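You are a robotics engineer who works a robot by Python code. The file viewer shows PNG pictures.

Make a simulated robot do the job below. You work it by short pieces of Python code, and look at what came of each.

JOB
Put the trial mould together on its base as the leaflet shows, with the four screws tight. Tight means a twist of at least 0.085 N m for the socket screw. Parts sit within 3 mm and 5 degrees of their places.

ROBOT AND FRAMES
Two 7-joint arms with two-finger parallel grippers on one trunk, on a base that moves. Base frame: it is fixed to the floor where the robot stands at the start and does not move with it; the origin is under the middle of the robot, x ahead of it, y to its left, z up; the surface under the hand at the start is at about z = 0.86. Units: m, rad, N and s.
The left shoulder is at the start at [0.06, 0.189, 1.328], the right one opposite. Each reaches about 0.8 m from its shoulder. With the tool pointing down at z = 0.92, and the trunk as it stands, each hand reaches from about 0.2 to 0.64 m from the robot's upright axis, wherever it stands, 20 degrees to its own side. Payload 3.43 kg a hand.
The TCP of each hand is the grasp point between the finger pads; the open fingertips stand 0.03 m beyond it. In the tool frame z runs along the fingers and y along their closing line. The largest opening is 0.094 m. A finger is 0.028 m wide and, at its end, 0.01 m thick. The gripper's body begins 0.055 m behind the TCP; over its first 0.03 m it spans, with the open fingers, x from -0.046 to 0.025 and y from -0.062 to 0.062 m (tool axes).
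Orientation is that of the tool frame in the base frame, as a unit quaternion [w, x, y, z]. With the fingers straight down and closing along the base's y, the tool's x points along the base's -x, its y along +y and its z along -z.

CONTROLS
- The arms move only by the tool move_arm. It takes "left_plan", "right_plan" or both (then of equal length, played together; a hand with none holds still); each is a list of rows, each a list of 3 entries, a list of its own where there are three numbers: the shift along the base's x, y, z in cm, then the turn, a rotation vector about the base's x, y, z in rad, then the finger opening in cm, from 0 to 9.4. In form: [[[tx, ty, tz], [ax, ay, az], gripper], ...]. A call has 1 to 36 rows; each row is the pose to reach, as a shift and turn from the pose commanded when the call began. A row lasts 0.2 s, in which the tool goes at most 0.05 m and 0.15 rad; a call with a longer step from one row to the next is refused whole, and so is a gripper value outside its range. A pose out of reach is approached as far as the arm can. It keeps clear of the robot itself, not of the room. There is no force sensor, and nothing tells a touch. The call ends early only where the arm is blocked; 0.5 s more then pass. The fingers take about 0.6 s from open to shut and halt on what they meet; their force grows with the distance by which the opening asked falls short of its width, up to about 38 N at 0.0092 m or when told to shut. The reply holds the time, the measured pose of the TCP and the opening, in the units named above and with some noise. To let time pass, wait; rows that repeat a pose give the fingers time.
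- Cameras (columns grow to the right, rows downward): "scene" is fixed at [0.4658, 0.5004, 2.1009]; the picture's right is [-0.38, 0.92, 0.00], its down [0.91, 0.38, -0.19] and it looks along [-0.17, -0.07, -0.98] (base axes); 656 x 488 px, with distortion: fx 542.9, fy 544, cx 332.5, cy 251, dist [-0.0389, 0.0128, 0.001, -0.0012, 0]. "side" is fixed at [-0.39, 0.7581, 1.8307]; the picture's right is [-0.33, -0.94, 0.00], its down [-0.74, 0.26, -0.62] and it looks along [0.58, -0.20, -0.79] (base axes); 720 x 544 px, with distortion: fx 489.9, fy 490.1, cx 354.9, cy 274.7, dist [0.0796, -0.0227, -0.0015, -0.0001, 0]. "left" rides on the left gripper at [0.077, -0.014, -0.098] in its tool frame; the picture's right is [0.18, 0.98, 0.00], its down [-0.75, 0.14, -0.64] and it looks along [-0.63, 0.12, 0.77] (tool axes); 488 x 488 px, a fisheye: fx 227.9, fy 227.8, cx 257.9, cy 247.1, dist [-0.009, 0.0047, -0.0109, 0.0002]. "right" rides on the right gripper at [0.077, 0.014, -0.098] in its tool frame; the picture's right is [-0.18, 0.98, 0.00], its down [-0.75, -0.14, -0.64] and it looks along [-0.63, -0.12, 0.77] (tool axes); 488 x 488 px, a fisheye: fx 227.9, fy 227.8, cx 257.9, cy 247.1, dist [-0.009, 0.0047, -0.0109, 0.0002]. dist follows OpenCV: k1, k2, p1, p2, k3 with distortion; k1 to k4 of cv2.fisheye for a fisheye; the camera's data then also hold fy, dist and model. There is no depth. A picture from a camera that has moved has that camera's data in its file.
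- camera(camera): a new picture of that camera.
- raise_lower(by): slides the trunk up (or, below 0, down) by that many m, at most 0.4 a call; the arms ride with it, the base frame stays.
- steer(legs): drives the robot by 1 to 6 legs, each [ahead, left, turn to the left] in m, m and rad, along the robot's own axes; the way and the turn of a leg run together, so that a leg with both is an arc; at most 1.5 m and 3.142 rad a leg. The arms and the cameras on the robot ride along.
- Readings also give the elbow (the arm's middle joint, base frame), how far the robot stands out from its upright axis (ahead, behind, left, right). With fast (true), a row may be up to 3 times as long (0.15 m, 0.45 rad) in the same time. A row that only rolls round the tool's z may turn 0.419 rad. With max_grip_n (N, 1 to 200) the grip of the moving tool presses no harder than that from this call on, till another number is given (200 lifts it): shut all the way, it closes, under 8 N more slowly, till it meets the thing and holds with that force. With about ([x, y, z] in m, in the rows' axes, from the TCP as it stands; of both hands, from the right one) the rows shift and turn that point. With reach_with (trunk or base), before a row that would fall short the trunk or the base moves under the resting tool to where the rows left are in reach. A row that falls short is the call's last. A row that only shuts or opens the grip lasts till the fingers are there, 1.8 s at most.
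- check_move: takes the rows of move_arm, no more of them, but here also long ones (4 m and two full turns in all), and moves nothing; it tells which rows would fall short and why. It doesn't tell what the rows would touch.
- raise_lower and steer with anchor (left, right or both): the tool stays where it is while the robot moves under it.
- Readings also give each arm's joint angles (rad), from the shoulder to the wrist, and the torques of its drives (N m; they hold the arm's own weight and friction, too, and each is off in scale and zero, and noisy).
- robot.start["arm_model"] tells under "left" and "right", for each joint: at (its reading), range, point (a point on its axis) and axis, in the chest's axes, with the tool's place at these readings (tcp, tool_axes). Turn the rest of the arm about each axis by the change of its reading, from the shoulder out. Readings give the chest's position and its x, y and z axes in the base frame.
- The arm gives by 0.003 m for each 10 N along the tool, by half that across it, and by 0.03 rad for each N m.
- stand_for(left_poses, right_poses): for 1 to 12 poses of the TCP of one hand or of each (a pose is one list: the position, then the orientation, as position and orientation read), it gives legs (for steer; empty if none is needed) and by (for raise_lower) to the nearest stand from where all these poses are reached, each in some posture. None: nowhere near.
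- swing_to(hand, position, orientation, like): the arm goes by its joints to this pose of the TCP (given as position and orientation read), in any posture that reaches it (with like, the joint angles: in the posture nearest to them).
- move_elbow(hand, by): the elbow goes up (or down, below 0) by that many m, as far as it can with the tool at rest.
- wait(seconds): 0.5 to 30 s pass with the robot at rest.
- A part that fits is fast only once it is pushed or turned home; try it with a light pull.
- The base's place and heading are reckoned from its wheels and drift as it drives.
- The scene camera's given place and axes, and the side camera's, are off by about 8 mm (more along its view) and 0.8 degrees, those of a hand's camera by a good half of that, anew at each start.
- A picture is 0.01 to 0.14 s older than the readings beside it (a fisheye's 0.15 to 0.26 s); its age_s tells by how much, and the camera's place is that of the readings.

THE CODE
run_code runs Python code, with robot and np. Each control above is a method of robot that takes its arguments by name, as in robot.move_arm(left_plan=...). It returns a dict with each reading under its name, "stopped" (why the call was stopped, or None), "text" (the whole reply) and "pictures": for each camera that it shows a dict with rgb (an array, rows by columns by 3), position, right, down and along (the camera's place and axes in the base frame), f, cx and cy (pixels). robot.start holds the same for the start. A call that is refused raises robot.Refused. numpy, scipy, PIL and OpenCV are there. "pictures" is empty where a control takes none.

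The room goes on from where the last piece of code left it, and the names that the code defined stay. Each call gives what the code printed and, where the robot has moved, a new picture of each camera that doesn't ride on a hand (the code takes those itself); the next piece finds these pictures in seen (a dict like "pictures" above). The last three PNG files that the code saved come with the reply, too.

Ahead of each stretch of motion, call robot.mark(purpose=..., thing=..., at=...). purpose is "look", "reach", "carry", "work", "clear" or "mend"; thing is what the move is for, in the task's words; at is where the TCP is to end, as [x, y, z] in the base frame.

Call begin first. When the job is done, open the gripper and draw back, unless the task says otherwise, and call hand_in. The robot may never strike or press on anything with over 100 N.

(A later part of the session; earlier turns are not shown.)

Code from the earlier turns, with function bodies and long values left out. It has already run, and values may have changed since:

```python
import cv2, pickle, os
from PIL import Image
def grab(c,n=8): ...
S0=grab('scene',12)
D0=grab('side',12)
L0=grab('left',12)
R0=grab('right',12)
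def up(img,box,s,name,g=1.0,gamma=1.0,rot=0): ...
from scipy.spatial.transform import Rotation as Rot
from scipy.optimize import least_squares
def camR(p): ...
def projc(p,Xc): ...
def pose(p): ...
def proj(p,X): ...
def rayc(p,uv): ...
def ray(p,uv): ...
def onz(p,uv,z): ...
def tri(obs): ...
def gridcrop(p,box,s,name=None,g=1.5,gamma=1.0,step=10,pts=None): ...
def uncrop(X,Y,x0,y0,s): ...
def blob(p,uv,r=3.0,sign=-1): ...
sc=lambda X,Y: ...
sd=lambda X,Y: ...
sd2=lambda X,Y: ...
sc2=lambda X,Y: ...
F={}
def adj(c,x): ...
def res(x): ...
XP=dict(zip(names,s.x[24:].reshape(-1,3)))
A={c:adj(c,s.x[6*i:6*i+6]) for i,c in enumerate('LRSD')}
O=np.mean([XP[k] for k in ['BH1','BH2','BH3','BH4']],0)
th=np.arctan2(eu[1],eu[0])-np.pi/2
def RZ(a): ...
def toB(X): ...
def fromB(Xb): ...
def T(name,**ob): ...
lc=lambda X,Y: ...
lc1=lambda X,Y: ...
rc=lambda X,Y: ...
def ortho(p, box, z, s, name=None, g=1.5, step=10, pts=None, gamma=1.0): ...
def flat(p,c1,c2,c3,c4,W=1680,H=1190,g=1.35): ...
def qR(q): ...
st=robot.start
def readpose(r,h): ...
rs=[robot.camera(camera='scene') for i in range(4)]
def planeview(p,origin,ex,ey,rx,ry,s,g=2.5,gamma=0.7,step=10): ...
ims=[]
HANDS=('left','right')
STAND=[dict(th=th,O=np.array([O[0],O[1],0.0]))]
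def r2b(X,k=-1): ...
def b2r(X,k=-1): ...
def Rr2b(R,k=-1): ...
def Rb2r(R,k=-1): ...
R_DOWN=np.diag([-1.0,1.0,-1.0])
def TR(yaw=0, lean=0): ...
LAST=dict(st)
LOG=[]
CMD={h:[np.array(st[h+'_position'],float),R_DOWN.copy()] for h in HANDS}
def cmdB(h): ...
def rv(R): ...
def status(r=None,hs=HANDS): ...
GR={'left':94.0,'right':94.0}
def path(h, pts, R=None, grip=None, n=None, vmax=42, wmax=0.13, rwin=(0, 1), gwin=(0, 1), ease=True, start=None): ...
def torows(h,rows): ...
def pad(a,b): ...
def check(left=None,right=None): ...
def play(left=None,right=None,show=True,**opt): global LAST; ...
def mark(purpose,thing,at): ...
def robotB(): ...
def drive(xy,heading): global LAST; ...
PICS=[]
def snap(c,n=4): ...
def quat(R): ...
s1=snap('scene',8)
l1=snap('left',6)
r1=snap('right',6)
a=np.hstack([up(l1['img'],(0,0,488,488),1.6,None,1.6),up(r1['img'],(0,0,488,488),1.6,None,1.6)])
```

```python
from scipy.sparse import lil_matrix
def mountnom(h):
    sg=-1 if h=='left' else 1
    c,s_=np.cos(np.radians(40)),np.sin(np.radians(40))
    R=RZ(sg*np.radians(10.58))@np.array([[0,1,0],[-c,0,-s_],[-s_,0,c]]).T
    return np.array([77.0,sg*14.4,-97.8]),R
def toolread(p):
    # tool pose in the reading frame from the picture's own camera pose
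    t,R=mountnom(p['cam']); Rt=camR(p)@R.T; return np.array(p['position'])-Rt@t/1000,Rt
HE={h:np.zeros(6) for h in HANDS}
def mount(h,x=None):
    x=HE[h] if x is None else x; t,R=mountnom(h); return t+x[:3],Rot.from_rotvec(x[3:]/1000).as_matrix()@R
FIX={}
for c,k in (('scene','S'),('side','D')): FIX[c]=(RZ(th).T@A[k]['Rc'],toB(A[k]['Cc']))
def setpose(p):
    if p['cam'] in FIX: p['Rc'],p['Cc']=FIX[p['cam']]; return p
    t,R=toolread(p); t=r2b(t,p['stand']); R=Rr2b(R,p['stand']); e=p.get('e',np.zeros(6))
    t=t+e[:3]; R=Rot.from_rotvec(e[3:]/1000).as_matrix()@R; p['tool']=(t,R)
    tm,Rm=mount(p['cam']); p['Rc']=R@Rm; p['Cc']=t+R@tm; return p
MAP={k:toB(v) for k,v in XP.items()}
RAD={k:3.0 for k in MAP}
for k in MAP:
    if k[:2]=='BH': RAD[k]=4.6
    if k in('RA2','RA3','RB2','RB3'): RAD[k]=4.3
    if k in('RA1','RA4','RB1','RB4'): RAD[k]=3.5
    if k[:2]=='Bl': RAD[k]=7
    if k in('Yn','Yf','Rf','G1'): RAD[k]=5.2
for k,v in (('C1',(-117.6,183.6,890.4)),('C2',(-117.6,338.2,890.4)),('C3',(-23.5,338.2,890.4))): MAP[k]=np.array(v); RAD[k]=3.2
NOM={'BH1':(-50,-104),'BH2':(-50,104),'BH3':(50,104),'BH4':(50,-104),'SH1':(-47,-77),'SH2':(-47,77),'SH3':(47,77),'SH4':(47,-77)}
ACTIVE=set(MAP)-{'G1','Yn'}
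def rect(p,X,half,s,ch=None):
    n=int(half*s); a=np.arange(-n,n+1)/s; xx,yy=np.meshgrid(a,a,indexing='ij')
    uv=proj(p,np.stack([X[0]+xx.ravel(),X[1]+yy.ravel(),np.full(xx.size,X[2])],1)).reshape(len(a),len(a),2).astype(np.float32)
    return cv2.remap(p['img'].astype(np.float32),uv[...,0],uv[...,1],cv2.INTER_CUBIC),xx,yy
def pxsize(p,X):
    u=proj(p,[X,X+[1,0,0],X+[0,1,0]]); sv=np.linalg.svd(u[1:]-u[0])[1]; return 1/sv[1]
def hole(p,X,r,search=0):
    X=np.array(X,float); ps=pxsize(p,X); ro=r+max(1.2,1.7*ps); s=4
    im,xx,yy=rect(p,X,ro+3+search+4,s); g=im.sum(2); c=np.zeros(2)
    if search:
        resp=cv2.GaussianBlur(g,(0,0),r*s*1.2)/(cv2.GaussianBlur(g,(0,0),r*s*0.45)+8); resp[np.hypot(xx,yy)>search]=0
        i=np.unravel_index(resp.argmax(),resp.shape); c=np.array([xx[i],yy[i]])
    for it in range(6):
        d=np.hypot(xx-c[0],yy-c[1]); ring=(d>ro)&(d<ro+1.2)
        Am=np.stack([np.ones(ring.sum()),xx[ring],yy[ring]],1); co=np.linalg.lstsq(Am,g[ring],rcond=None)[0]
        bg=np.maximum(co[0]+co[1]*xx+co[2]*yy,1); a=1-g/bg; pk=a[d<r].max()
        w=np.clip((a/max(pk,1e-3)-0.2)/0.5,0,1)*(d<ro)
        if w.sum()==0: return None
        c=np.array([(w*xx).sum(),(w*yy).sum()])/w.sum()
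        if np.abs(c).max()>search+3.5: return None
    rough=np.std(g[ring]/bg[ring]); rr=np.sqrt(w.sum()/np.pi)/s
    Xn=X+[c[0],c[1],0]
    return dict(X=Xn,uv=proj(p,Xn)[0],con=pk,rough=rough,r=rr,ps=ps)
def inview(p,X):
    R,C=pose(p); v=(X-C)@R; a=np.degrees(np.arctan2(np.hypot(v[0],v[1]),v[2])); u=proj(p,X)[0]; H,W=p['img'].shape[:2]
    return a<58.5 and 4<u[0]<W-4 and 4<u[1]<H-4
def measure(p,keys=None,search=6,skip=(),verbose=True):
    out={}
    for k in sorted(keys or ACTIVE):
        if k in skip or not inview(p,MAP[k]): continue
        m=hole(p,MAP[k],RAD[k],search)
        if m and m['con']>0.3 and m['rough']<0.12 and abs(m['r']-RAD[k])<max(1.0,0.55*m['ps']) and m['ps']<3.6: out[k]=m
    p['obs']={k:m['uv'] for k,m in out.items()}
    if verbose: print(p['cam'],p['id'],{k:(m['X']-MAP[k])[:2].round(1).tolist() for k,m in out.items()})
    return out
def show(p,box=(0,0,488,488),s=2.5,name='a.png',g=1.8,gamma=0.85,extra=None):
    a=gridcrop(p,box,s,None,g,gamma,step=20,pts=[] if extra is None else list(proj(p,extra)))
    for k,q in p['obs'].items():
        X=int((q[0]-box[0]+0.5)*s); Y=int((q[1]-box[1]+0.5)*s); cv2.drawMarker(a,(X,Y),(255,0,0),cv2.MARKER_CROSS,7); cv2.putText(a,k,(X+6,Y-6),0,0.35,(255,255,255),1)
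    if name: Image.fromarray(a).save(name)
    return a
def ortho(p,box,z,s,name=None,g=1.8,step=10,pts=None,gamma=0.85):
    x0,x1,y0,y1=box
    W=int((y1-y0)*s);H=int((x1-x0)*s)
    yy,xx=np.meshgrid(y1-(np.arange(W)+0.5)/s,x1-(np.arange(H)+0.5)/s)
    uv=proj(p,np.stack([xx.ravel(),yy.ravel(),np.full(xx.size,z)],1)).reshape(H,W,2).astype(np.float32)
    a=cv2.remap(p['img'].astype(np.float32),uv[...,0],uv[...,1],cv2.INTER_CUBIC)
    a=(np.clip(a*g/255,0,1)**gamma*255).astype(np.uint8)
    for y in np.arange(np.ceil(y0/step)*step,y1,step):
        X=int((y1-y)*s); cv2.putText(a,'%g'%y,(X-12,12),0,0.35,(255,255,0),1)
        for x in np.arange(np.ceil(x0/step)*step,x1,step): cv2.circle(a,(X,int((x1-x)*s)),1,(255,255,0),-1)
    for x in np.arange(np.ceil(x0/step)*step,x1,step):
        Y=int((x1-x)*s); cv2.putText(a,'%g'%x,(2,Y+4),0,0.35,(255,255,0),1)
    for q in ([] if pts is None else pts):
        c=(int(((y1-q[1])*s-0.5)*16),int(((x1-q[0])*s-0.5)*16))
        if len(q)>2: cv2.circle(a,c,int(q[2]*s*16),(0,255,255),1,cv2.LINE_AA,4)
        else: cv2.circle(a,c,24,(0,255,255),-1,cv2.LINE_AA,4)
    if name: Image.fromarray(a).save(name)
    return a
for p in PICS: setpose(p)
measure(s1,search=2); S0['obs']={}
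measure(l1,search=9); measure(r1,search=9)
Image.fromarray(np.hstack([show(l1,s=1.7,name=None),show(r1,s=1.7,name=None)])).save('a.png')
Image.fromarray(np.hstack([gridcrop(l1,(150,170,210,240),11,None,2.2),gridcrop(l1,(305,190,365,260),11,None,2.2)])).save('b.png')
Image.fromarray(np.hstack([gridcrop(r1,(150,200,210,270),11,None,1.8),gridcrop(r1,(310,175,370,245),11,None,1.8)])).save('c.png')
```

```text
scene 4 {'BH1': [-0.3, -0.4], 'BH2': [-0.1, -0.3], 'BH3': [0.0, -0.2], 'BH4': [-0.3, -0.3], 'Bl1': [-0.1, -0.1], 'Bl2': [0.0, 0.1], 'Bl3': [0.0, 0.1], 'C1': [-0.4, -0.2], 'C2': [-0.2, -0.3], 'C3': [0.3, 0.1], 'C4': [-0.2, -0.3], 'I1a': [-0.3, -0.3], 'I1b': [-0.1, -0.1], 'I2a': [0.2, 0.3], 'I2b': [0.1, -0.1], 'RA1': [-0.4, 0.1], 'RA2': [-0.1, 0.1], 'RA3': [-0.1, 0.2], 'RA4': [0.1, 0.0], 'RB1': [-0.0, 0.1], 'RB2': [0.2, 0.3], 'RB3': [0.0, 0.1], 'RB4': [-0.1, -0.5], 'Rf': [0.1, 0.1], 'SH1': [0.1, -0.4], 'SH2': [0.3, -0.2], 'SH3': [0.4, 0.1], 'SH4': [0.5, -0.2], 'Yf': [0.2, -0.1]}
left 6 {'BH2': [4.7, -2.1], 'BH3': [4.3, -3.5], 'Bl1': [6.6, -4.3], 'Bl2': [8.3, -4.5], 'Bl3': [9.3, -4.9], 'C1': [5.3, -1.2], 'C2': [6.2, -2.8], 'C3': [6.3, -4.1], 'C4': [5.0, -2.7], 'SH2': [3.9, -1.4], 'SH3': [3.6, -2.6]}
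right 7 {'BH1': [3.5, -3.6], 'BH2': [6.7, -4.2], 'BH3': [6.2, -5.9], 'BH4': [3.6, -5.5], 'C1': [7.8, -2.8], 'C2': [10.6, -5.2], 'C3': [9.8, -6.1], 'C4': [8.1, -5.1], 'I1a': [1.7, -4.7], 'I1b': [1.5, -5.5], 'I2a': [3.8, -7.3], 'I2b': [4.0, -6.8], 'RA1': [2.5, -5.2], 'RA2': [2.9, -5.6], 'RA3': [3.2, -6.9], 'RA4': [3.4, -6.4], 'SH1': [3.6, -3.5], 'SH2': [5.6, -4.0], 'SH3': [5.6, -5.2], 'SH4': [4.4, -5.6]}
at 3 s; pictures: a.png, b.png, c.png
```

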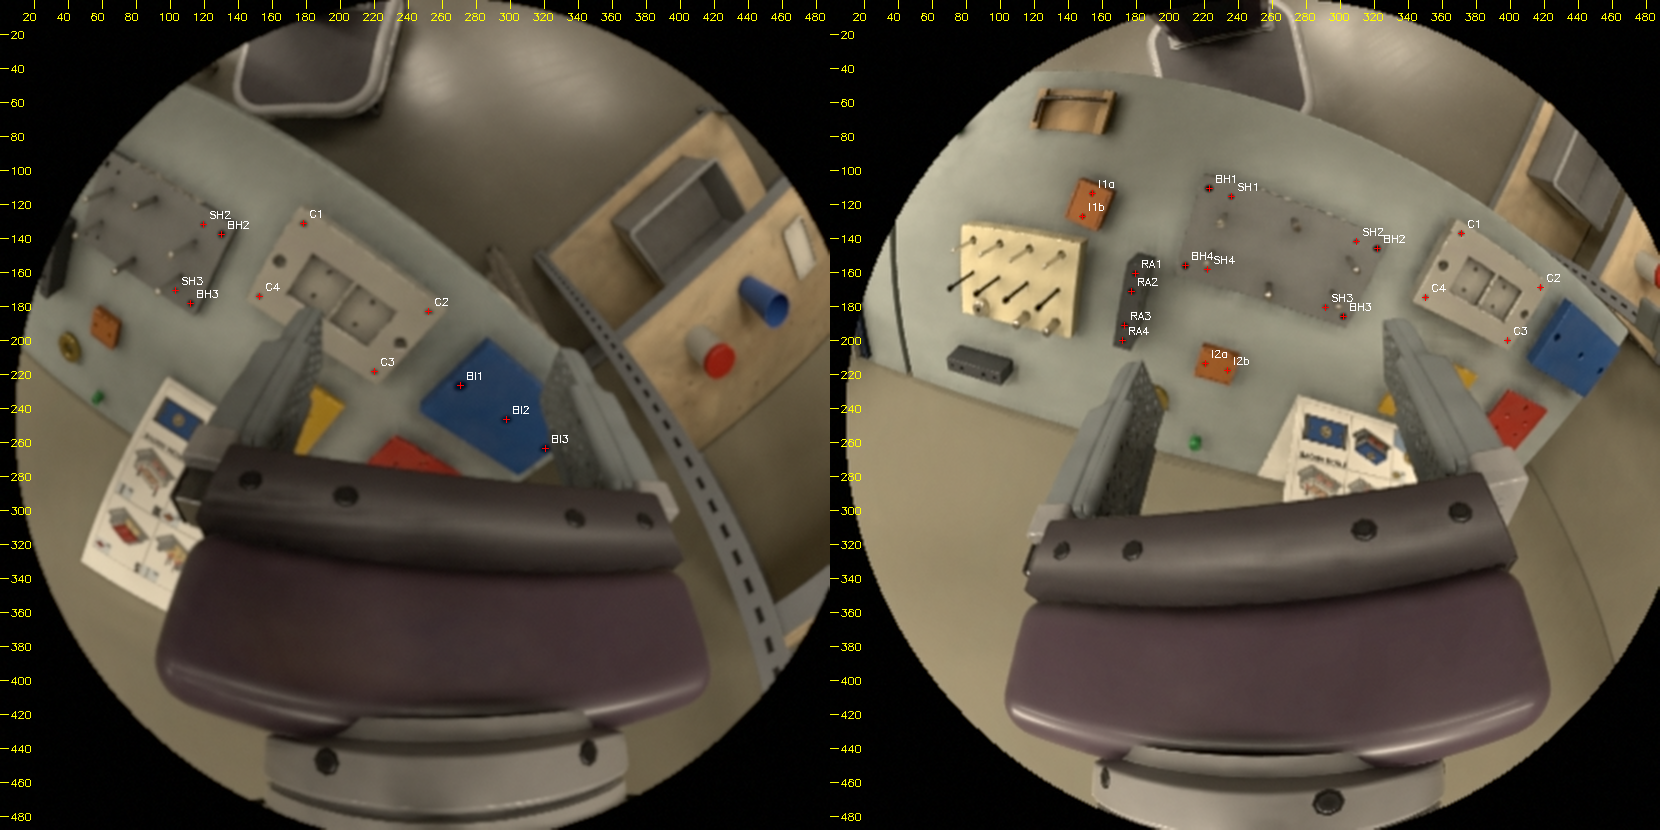

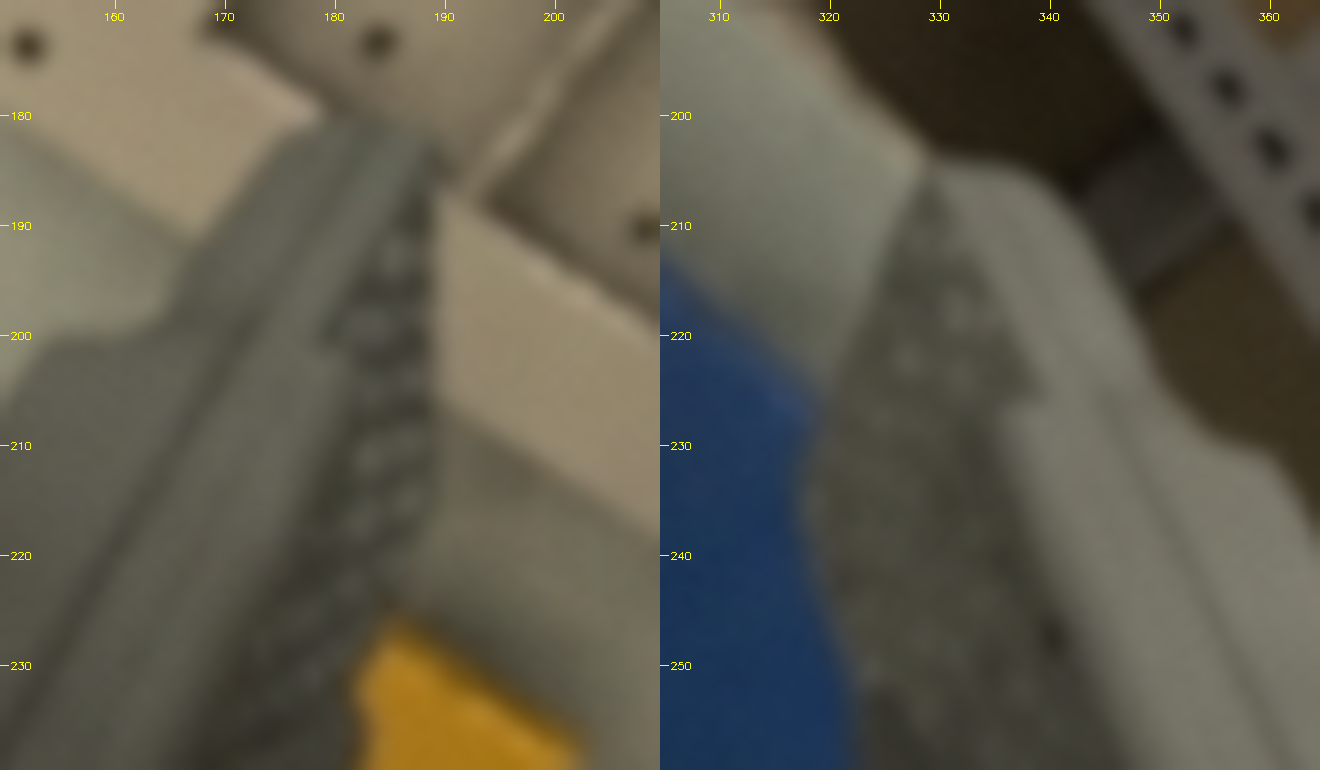

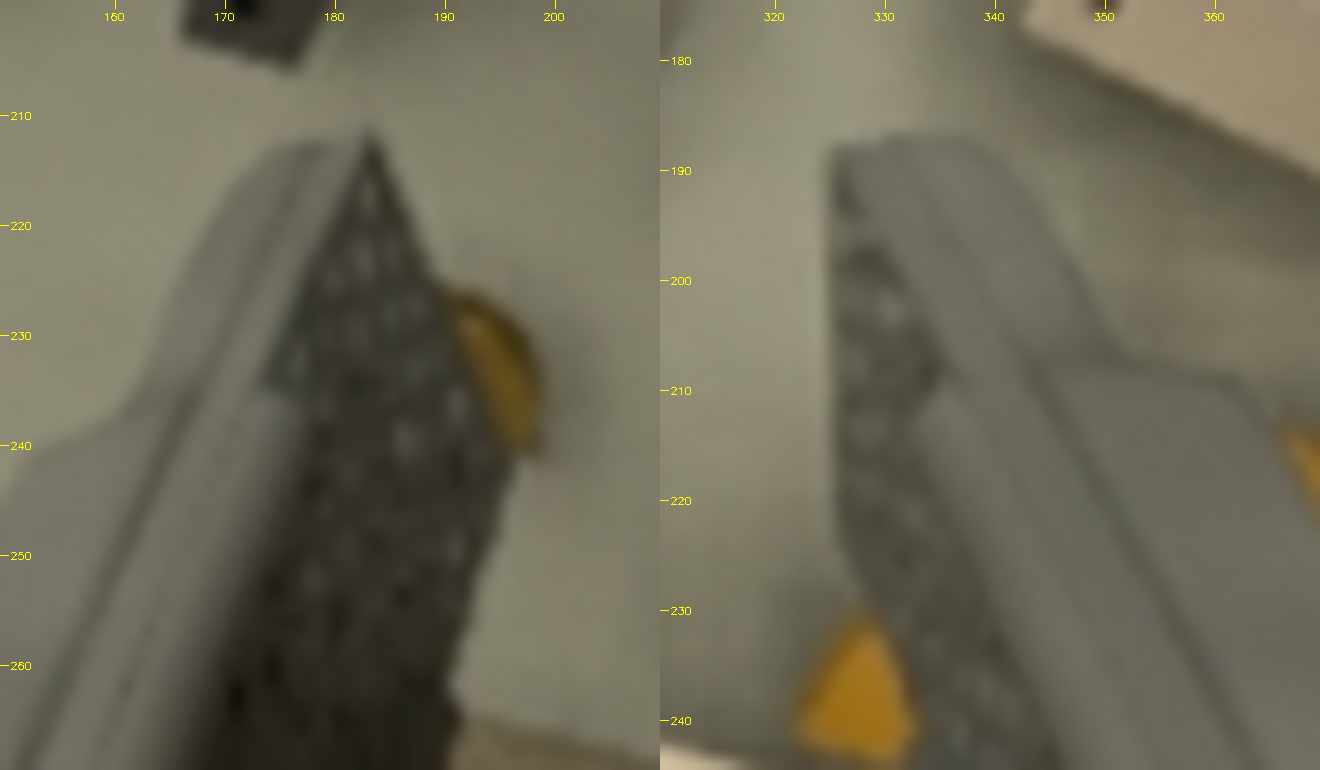

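```python
TIPS={'left':[((14,-47,30),(189.2,181.5)),((-14,-47,30),(189.2,216)),((14,47,30),(329,203.6)),((-14,47,30),(317,235))],
      'right':[((14,-47,30),(183.3,211.5)),((-14,-47,30),(196.3,243)),((14,47,30),(325,188)),((-14,47,30),(325.5,222.5))]}
BAR={'left':[blob(l1,q,7.5) for q in [(146.9,282.3),(203.3,291.3),(338,304.3),(379.5,305.5)]],'right':[blob(r1,q,7.5) for q in [(136,323.5),(178,323.5),(314,311),(370.5,301)]]}
print(np.round(BAR['left'],1),np.round(BAR['right'],1))
BARX=np.array([25.,-58,36,18,14,30])  # x,z,outer y,inner y of bar screws; pad half width, tip z
ZG=[['BH1','BH2','BH3','BH4','SH1','SH2','SH3','SH4'],['RA1','RA2','RA3','RA4','RB1','RB2','RB3','RB4'],['I1a','I1b','I2a','I2b'],['C1','C2','C3','C4'],['Bl1','Bl2','Bl3']]
FIXNOM={c:(RZ(th).T@camR(p),toB(p['position'])) for c,p in (('scene',S0),('side',D0))}
def BA(verbose=True,epos=0.5,erot=1.0,pics=None):
    global BARX
    pics=[p for p in (pics or PICS) if p['obs']]
    cnt={}
    for p in pics:
        for k in p['obs']: cnt[k]=cnt.get(k,0)+1
    keys=sorted(cnt); ki={k:i for i,k in enumerate(keys)}
    hp=[p for p in pics if p['cam'] in HANDS]; stands=sorted({p['stand'] for p in hp})
    base={p['id']:(lambda t,R:(r2b(t,p['stand']),Rr2b(R,p['stand'])))(*toolread(p)) for p in hp}
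    o={}; n=0
    for nm,sz in [('scene',6),('side',6),('left',6),('right',6),('bar',6)]+[(('st',k),3) for k in stands]+[(('e',p['id']),6) for p in hp]+[('X',3*len(keys))]:
        o[nm]=slice(n,n+sz); n+=sz
    x0=np.zeros(n); x0[o['bar']]=BARX; x0[o['X']]=np.ravel([MAP[k] for k in keys])
    for h in HANDS: x0[o[h]]=HE[h]
    for p in hp: x0[o[('e',p['id'])]]=p.get('e',np.zeros(6))
    X00=np.array([MAP[k] for k in keys])
    def fixp(c,x): R,C=FIX[c]; return Rot.from_rotvec(x[o[c]][3:]/1000).as_matrix()@R,C+x[o[c]][:3]
    idx={p['id']:([ki[k] for k in p['obs']],np.array(list(p['obs'].values()))) for p in pics}
    def campose(p,x):
        if p['cam'] in FIX: return fixp(p['cam'],x)
        t,R=base[p['id']]; s_=x[o[('st',p['stand'])]]; e=x[o[('e',p['id'])]]; Z=RZ(s_[2]/1000)
        t=Z@t+[s_[0],s_[1],0]+e[:3]; R=Rot.from_rotvec(e[3:]/1000).as_matrix()@Z@R
        tm,Rm=mount(p['cam'],x[o[p['cam']]]); return R@Rm,t+R@tm
    def parts(x):
        X=x[o['X']].reshape(-1,3); out=[]
        for p in pics:
            R,C=campose(p,x); ii,uv=idx[p['id']]
            sg=0.15 if p['cam'] in FIX else np.hypot(0.15,0.15*228/np.linalg.norm(X00[ii]-C,axis=1))[:,None]
            out.append(((projc(p,(X[ii]-C)@R)-uv)/sg).ravel())
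        pr=[]
        for c in FIX:
            R,C=fixp(c,x); pr+=[(C-FIXNOM[c][1])/8,rv(R@FIXNOM[c][0].T)/0.012]
        b=x[o['bar']]
        for h in HANDS:
            pr+=[x[o[h]][:3]/4,x[o[h]][3:]/7]; tm,Rm=mount(h,x[o[h]]); pp=L0 if h=='left' else R0
            P3=np.array([(np.sign(a[0])*b[4],a[1],b[5]) for a,_ in TIPS[h]])
            pr.append(((projc(pp,(P3-tm)@Rm)-np.array([u for _,u in TIPS[h]]))/0.6).ravel())
            P3=np.array([(b[0],y,b[1]) for y in(-b[2],-b[3],b[3],b[2])])
            pr.append(((projc(pp,(P3-tm)@Rm)-np.array(BAR[h]))/0.6).ravel())
        pr.append([(b[0]-25)/3,(b[4]-14)/0.5,(b[5]-30)/0.7])
        for k in stands: pr.append(x[o[('st',k)]]/30)
        for p in hp: e=x[o[('e',p['id'])]]; w=p.get('loose',1); pr+=[e[:3]/epos/w,e[3:]/erot/w]
        for k,v in NOM.items():
            if k in ki: pr.append((X[ki[k],:2]-v)/0.1)
        for g_ in ZG:
            ii=[ki[k] for k in g_ if k in ki]
            if len(ii)>1: pr.append((X[ii,2]-X[ii,2].mean())/0.1)
        pr.append(((X-X00)/5).ravel())
        return out,np.concatenate([np.ravel(a) for a in pr])
    def f(x):
        a,b=parts(x); a=np.concatenate(a); a=np.sign(a)*np.sqrt(8*(np.sqrt(1+a*a/4)-1)); return np.r_[a,b]
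    s=least_squares(f,x0,method='lm',max_nfev=6*n); x=s.x
    cov=np.linalg.inv(s.jac.T@s.jac); sd_=np.sqrt(np.diag(cov))
    rr,_=parts(x)
    nf={c:fixp(c,x) for c in FIX}; FIX.update(nf); BARX=x[o['bar']].copy()
    for h in HANDS: HE[h]=x[o[h]].copy()
    for k in keys: MAP[k]=x[o['X']].reshape(-1,3)[ki[k]].copy()
    for k in stands:
        s_=x[o[('st',k)]]; S_=STAND[k]; S_['th']-=s_[2]/1000; S_['O']=S_['O']-RZ(S_['th'])@np.array([s_[0],s_[1],0])/1000
    for p in hp: p['e']=x[o[('e',p['id'])]].copy()
    for p in PICS: setpose(p)
    if verbose:
        for h in HANDS: print(h,'HE',HE[h].round(2),'+-',sd_[o[h]].round(2))
        print('bar',BARX.round(2))
        for k in stands: print('stand',k,x[o[('st',k)]].round(2))
        for p,a in zip(pics,rr): print(p['id'],p['cam'],len(p['obs']),'rms',np.sqrt(np.mean(a**2)).round(2),'worst',list(p['obs'])[np.abs(a).argmax()//2],np.abs(a).max().round(1),p['e'].round(2) if 'e' in p else '')
BA()
for p in (D0,L0,R0,l1,r1): 
    ks=[k for k in p['obs'] if k in ACTIVE]; measure(p,ks,search=0,verbose=False)
BA()
for k in sorted(MAP): print(k,MAP[k].round(1),end='; ')
```

```text
[[147.  281.2]
 [203.4 290.3]
 [337.6 303.1]
 [378.6 304.6]] [[136.2 321.9]
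 [177.7 322. ]
 [313.8 310.2]
 [369.9 299.9]]
left HE [-0.7  -0.71 -3.7  -6.89 -0.13  2.15] +- [0.37 0.27 0.64 1.27 1.89 1.81]
right HE [ 2.88  0.62  1.54 -6.73 -7.97 -3.42] +- [0.35 0.25 0.64 1.05 1.56 1.73]
bar [ 23.41 -60.36  38.79  21.27  13.6   30.67]
stand 0 [ 1.12 -0.7  -0.39]
stand 1 [-2.86  0.88 13.57]
1 side 24 rms 0.91 worst RB4 4.4 
2 left 19 rms 0.55 worst BH2 1.3 [-0.1   0.17 -0.14  0.08 -0.18 -0.2 ]
3 right 18 rms 0.86 worst SH4 2.3 [ 0.1  -0.17 -0.2  -0.1  -0.34 -0.04]
4 scene 29 rms 0.52 worst RB4 1.6 
6 left 11 rms 0.67 worst Bl3 1.7 [ 0.14  0.11 -0.18 -0.4  -0.04  0.34]
7 right 20 rms 0.69 worst SH4 1.6 [-0.14 -0.11  0.21 -0.06  0.15 -0.07]
left HE [-0.51 -0.83 -4.06 -7.85 -1.22  1.74] +- [0.39 0.29 0.65 1.31 2.08 1.92]
right HE [ 3.06  0.63  1.15 -7.11 -8.76 -3.38] +- [0.39 0.26 0.65 1.19 2.   1.81]
bar [ 23.44 -60.71  38.88  21.32  13.61  30.33]
stand 0 [-0.4  -0.11 -0.31]
stand 1 [-0.   -0.37  0.11]
1 side 13 rms 0.45 worst Bl1 1.0 
2 left 18 rms 0.53 worst BH3 1.1 [ 0.    0.2  -0.26  0.16 -0.2   0.04]
3 right 10 rms 0.74 worst RA4 1.7 [-0.   -0.2   0.06 -0.18 -0.34 -0.17]
4 scene 29 rms 0.4 worst C4 1.1 
6 left 11 rms 0.65 worst Bl3 1.3 [ 0.11  0.02  0.01 -0.27 -0.04  0.11]
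7 right 20 rms 0.67 worst SH4 1.5 [-0.11 -0.02  0.07  0.11  0.31  0.05]
BH1 [ -49.9 -104.   871. ]; BH2 [-50. 104. 871.]; BH3 [ 50. 104. 871.]; BH4 [  50. -104.  871.]; Bl1 [-70.5 422.8 893. ]; Bl2 [-70.8 500.  893. ]; Bl3 [-70.9 577.3 893.1]; C1 [-117.4  183.   892.5]; C2 [-117.7  336.8  892.5]; C3 [-23.4 337.1 892.5]; C4 [-23.3 182.8 892.5]; G1 [ -90.3 -492.1  874.2]; I1a [ -13.3 -240.7  870.5]; I1b [  17.9 -247.2  870.5]; I2a [180.1 -44.7 870.5]; I2b [180.4 -12.2 870.5]; RA1 [  66.2 -157.8  898.1]; RA2 [  89.2 -158.   898.1]; RA3 [ 137.1 -158.5  898.1]; RA4 [ 160.1 -158.5  898.1]; RB1 [ 285.5 -465.2  898.1]; RB2 [ 285.7 -442.4  898.1]; RB3 [ 285.9 -394.4  898.1]; RB4 [ 285.7 -371.2  898.1]; Rf [152.5 480.5 878.7]; SH1 [-47. -77. 871.]; SH2 [-47.   77.  870.9]; SH3 [ 46.9  77.  870.9]; SH4 [ 46.9 -77.1 871. ]; Yf [152.6 280.1 880.2]; Yn [ 66.7 280.  879.9];
at 3 s; pictures: none, as the robot has not moved
```

```python
def resync(h,p):
    t,R=toolread(p); CMD[h]=[t.copy(),R.copy()]
resync('left',l1); resync('right',r1)
def centre(ks): return np.mean([MAP[k] for k in ks],0)
def axisyaw(a,b): d=centre(b)-centre(a); return np.degrees(np.arctan2(d[1],d[0]))
RAc=centre(['RA1','RA2','RA3','RA4']); RAy=axisyaw(['RA1'],['RA4']); RBc=centre(['RB1','RB2','RB3','RB4']); RBy=axisyaw(['RB1'],['RB4'])
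print(RAc,RAy,RBc,RBy)
pl=path('left',[[RAc[0]-30,RAc[1]+45,1040],[RAc[0],RAc[1],950]],TR(RAy),55,n=22)
pr=path('right',[[RBc[0]-30,RBc[1]+35,1060],[RBc[0],RBc[1],950]],TR(RBy),55,n=22)
check(pl,pr)
check(pl+[(pl[-1][0]-[0,0,45],)+pl[-1][1:]],pr+[(pr[-1][0]-[0,0,45],)+pr[-1][1:]])
```

```text
[ 113.141  -158.1995  898.0602] -0.4477430885566286 [ 285.6877 -418.2933  898.0596] 89.87994887904323
every row is in reach
every row is in reach
at 3 s; pictures: scene, side
```

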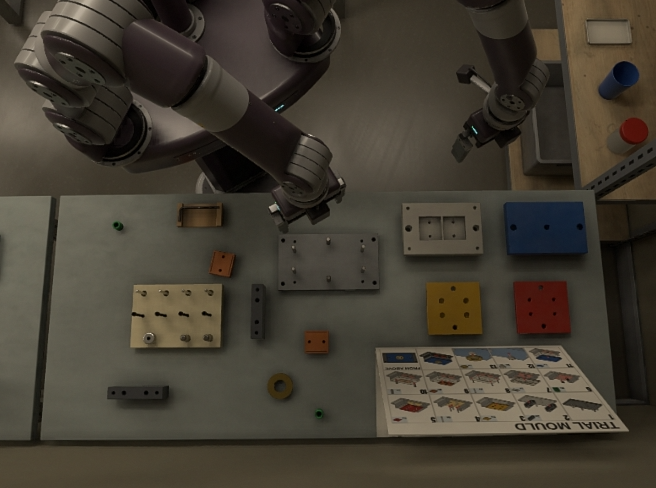

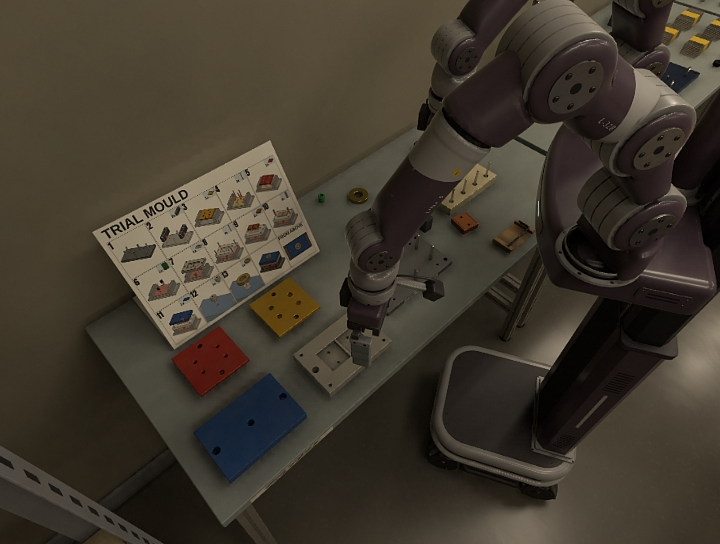

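```python
mark('reach','the two rails',[RAc[0],RAc[1],906])
play(pl,pr)
def look(h,n=5,search=3,keys=None,skip=(),verbose=False):
    p=setpose(snap(h,n)); measure(p,keys,search=search,skip=skip,verbose=verbose)
    t,R=p['tool']; print(h,'pic',p['id'],'picture pose - cmd',(t-cmdB(h)[0]).round(2),(1000*rv(R@cmdB(h)[1].T)).round(1),'mrad; n obs',len(p['obs']))
    return p
l2=look('left',verbose=True); r2=look('right',verbose=True)
show(l2,(0,0,488,340),3,'a.png'); show(r2,(0,0,488,340),3,'b.png');
```

```text
left B [ 112.5 -158.7  950.5] err [-0.6 -0.5  0.5] rot [ 0.25  0.07 -0.12] grip 55.4 q [-0.77  1.22  0.25  1.09 -0.01  0.58  0.24] tau [0.63, -20.23, -7.63, -2.6, -0.04, 0.03, 0.14]
right B [ 286.6 -420.5  952.3] err [ 0.9 -2.3  2.3] rot [ 0.06 -0.1   0.07] grip 54.9 q [ 0.64  1.12  0.31  1.23 -0.    0.48 -1.68] tau [-0.66, -14.65, -9.61, -3.41, -0.19, -0.07, -0.02]
t 9.0 stopped None chest z 1.3275
left 8 {'BH3': [-1.7, 3.0], 'BH4': [-0.8, 0.4], 'I1b': [-0.5, -0.7], 'I2a': [-0.2, 2.3], 'I2b': [-0.1, 1.2], 'RA1': [-0.5, -0.2], 'RA2': [-0.7, 0.2], 'RA3': [0.3, 0.4], 'RB4': [1.1, -1.4], 'SH3': [-2.0, 1.3], 'SH4': [-1.0, -0.0]}
left pic 8 picture pose - cmd [-1.63 -1.32  1.1 ] [ 5.3  1.  -0.8] mrad; n obs 11
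right 9 {'RB1': [-1.3, 2.4], 'RB2': [-1.3, 2.7], 'RB3': [-1.8, 3.3], 'RB4': [-1.5, 3.1]}
right pic 9 picture pose - cmd [-0.55 -1.74  1.84] [ 0.2 -1.7  3.2] mrad; n obs 4
at 9 s; pictures: scene, side, a.png, b.png
```

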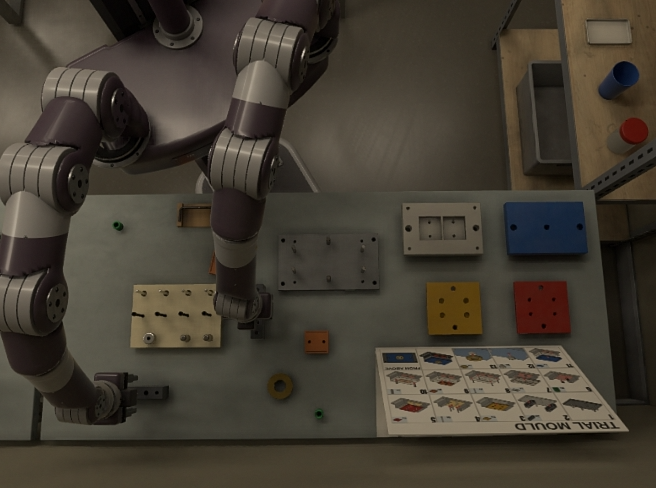

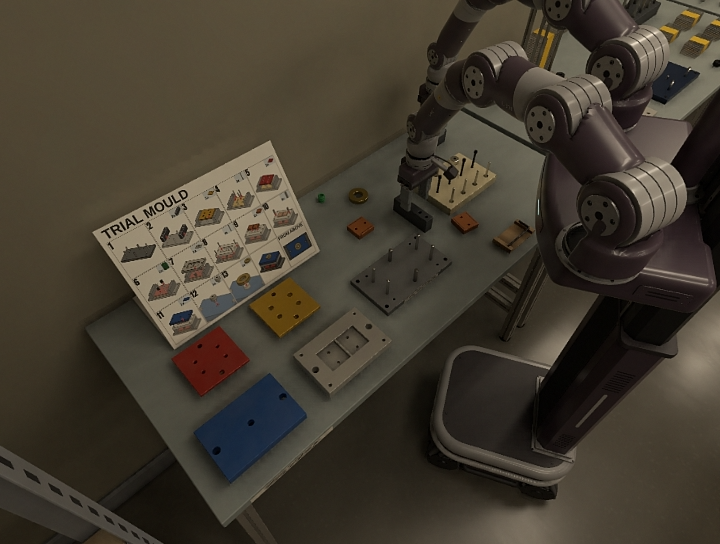

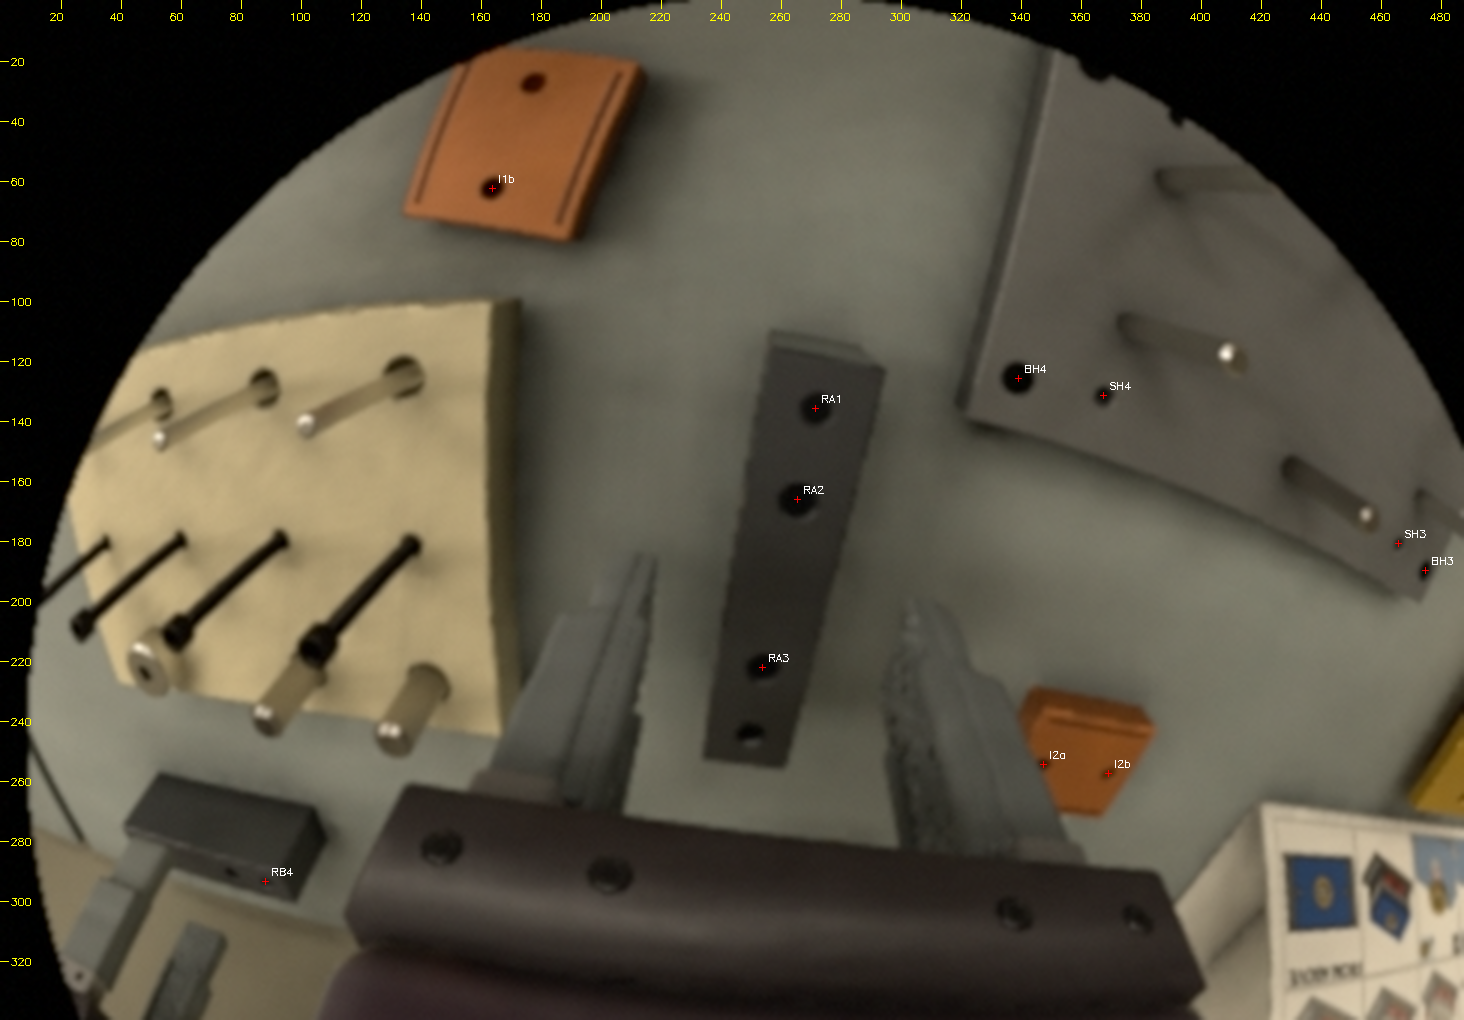

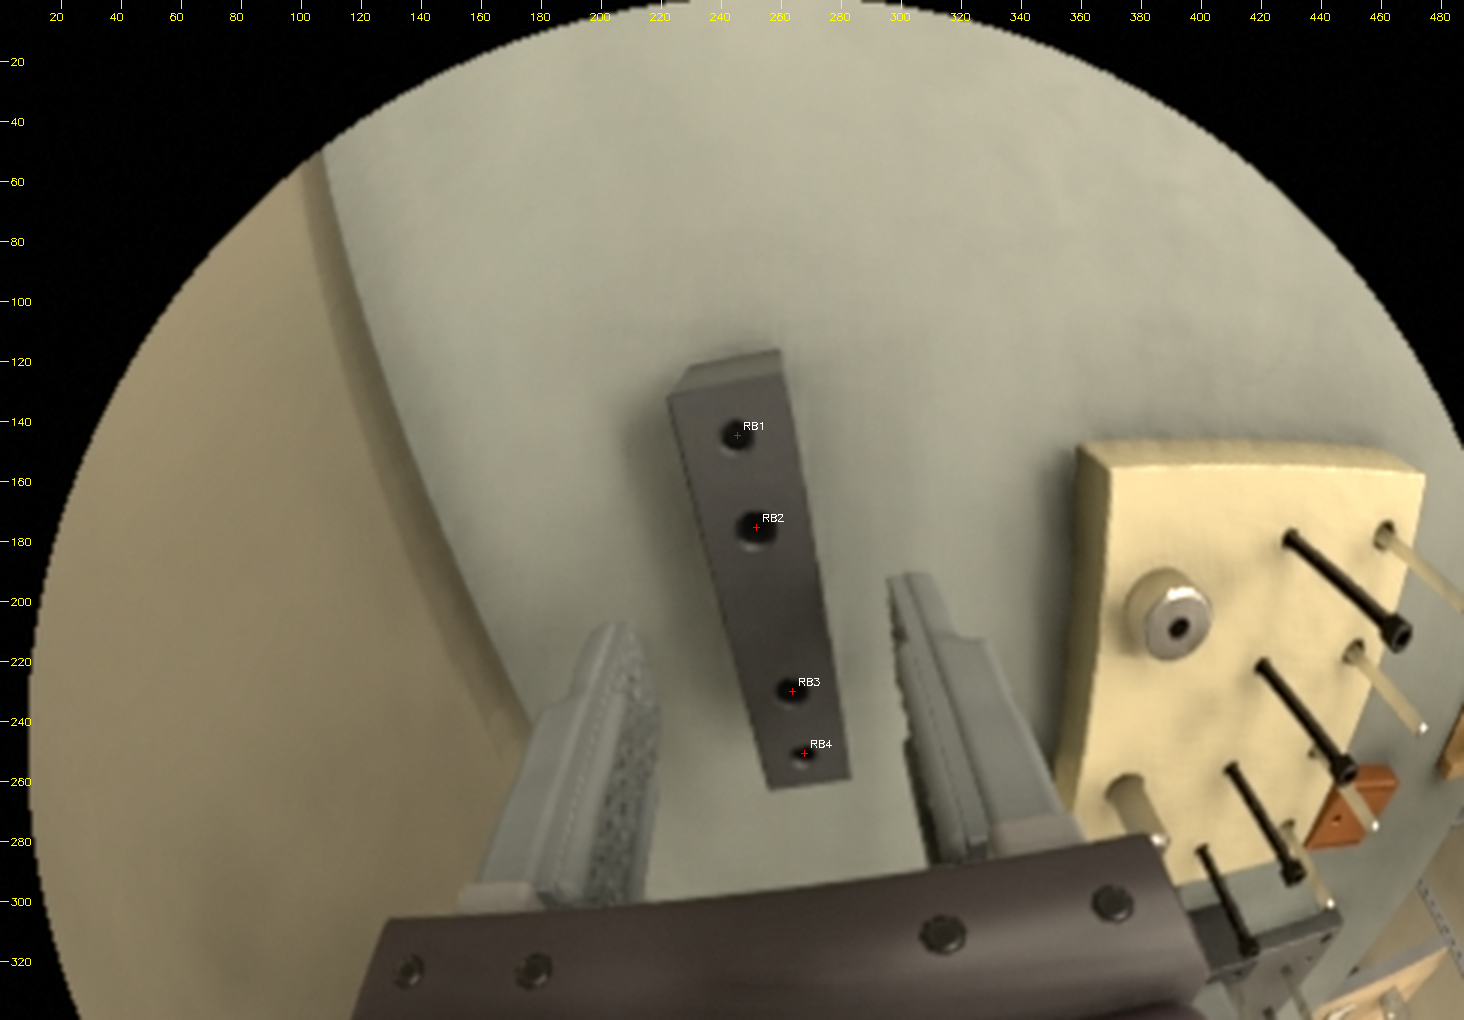

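```python
del l2['obs']['RB4']; del l2['obs']['I2a']
MAP['SPR']=np.array([169.5,-396.0,894.6]); RAD['SPR']=3.2
for p in (s1,D0,r2,R0,L0):
    m=hole(p,MAP['SPR'],3.0,3); print(p['id'],m and (m['X'].round(1),round(m['r'],1),round(m['rough'],2)))
    if p in (s1,r2) if False else p['id'] in (s1['id'],r2['id'],D0['id']): p['obs']['SPR']=m['uv']
BA(epos=0.8,erot=1.5)
for p in (l2,r2):
    t,R=p['tool']; print(t.round(1),np.degrees(rv(R@R_DOWN.T)).round(2),(t-cmdB(p['cam'])[0]).round(2))
print(centre(['RA1','RA2','RA3','RA4']),centre(['RB1','RB2','RB3','RB4']),MAP['SPR'])
gridcrop(l2,(10,105,170,265),9,'a.png',g=1.8); gridcrop(r2,(350,160,488,320),9,'b.png',g=1.3);
```

```text
4 (array([ 170.3, -395.6,  894.6]), np.float64(3.7), np.float64(0.03))
1 (array([ 167.6, -394.6,  894.6]), np.float64(5.8), np.float64(0.18))
9 (array([ 167.7, -392.4,  894.6]), np.float64(3.7), np.float64(0.04))
3 (array([ 168.5, -396.5,  894.6]), np.float64(5.3), np.float64(0.19))
2 (array([ 168.9, -397. ,  894.6]), np.float64(6.0), np.float64(0.1))
left HE [-0.49 -0.62 -4.21 -7.02 -0.29  2.9 ] +- [0.38 0.25 0.64 1.22 2.04 1.49]
right HE [ 3.11  0.49  0.97 -7.55 -7.89 -4.15] +- [0.38 0.27 0.65 1.38 1.93 1.55]
bar [ 23.78 -61.01  38.67  21.2   13.63  30.41]
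stand 0 [ 0.3  -0.13  0.61]
stand 1 [ 0.78 -0.21 -0.72]
1 side 14 rms 0.68 worst SPR 2.0 
2 left 18 rms 0.51 worst SH3 1.2 [ 0.01  0.21  0.03  0.51 -0.46  0.4 ]
3 right 10 rms 0.79 worst RA4 1.7 [-0.01 -0.21  0.16 -0.07 -0.87 -0.52]
4 scene 30 rms 0.47 worst SPR 1.2 
6 left 11 rms 0.62 worst Bl3 1.4 [-0.4   0.44  0.27 -0.46  0.26  1.74]
7 right 20 rms 0.69 worst I2b 1.6 [-0.32  0.22  0.38  0.3   0.34  0.09]
8 left 9 rms 0.87 worst SH3 2.1 [ 0.24  0.48 -0.63 -0.57  0.   -2.01]
9 right 5 rms 0.27 worst RB3 0.5 [ 0.49 -1.14 -0.61 -0.24 -0.41  0.23]
[ 112.4 -159.3  950.5] [ 0.27  0.06 -0.65] [-1.39 -0.84  0.46]
[ 286.1 -421.6  951.2] [-0.09 -0.1  90.03] [-0.06 -2.88  1.23]
[ 112.9598 -158.0331  898.9539] [ 285.0853 -417.9423  898.9513] [ 169.4526 -395.1119  895.2145]
at 9 s; pictures: a.png, b.png
```

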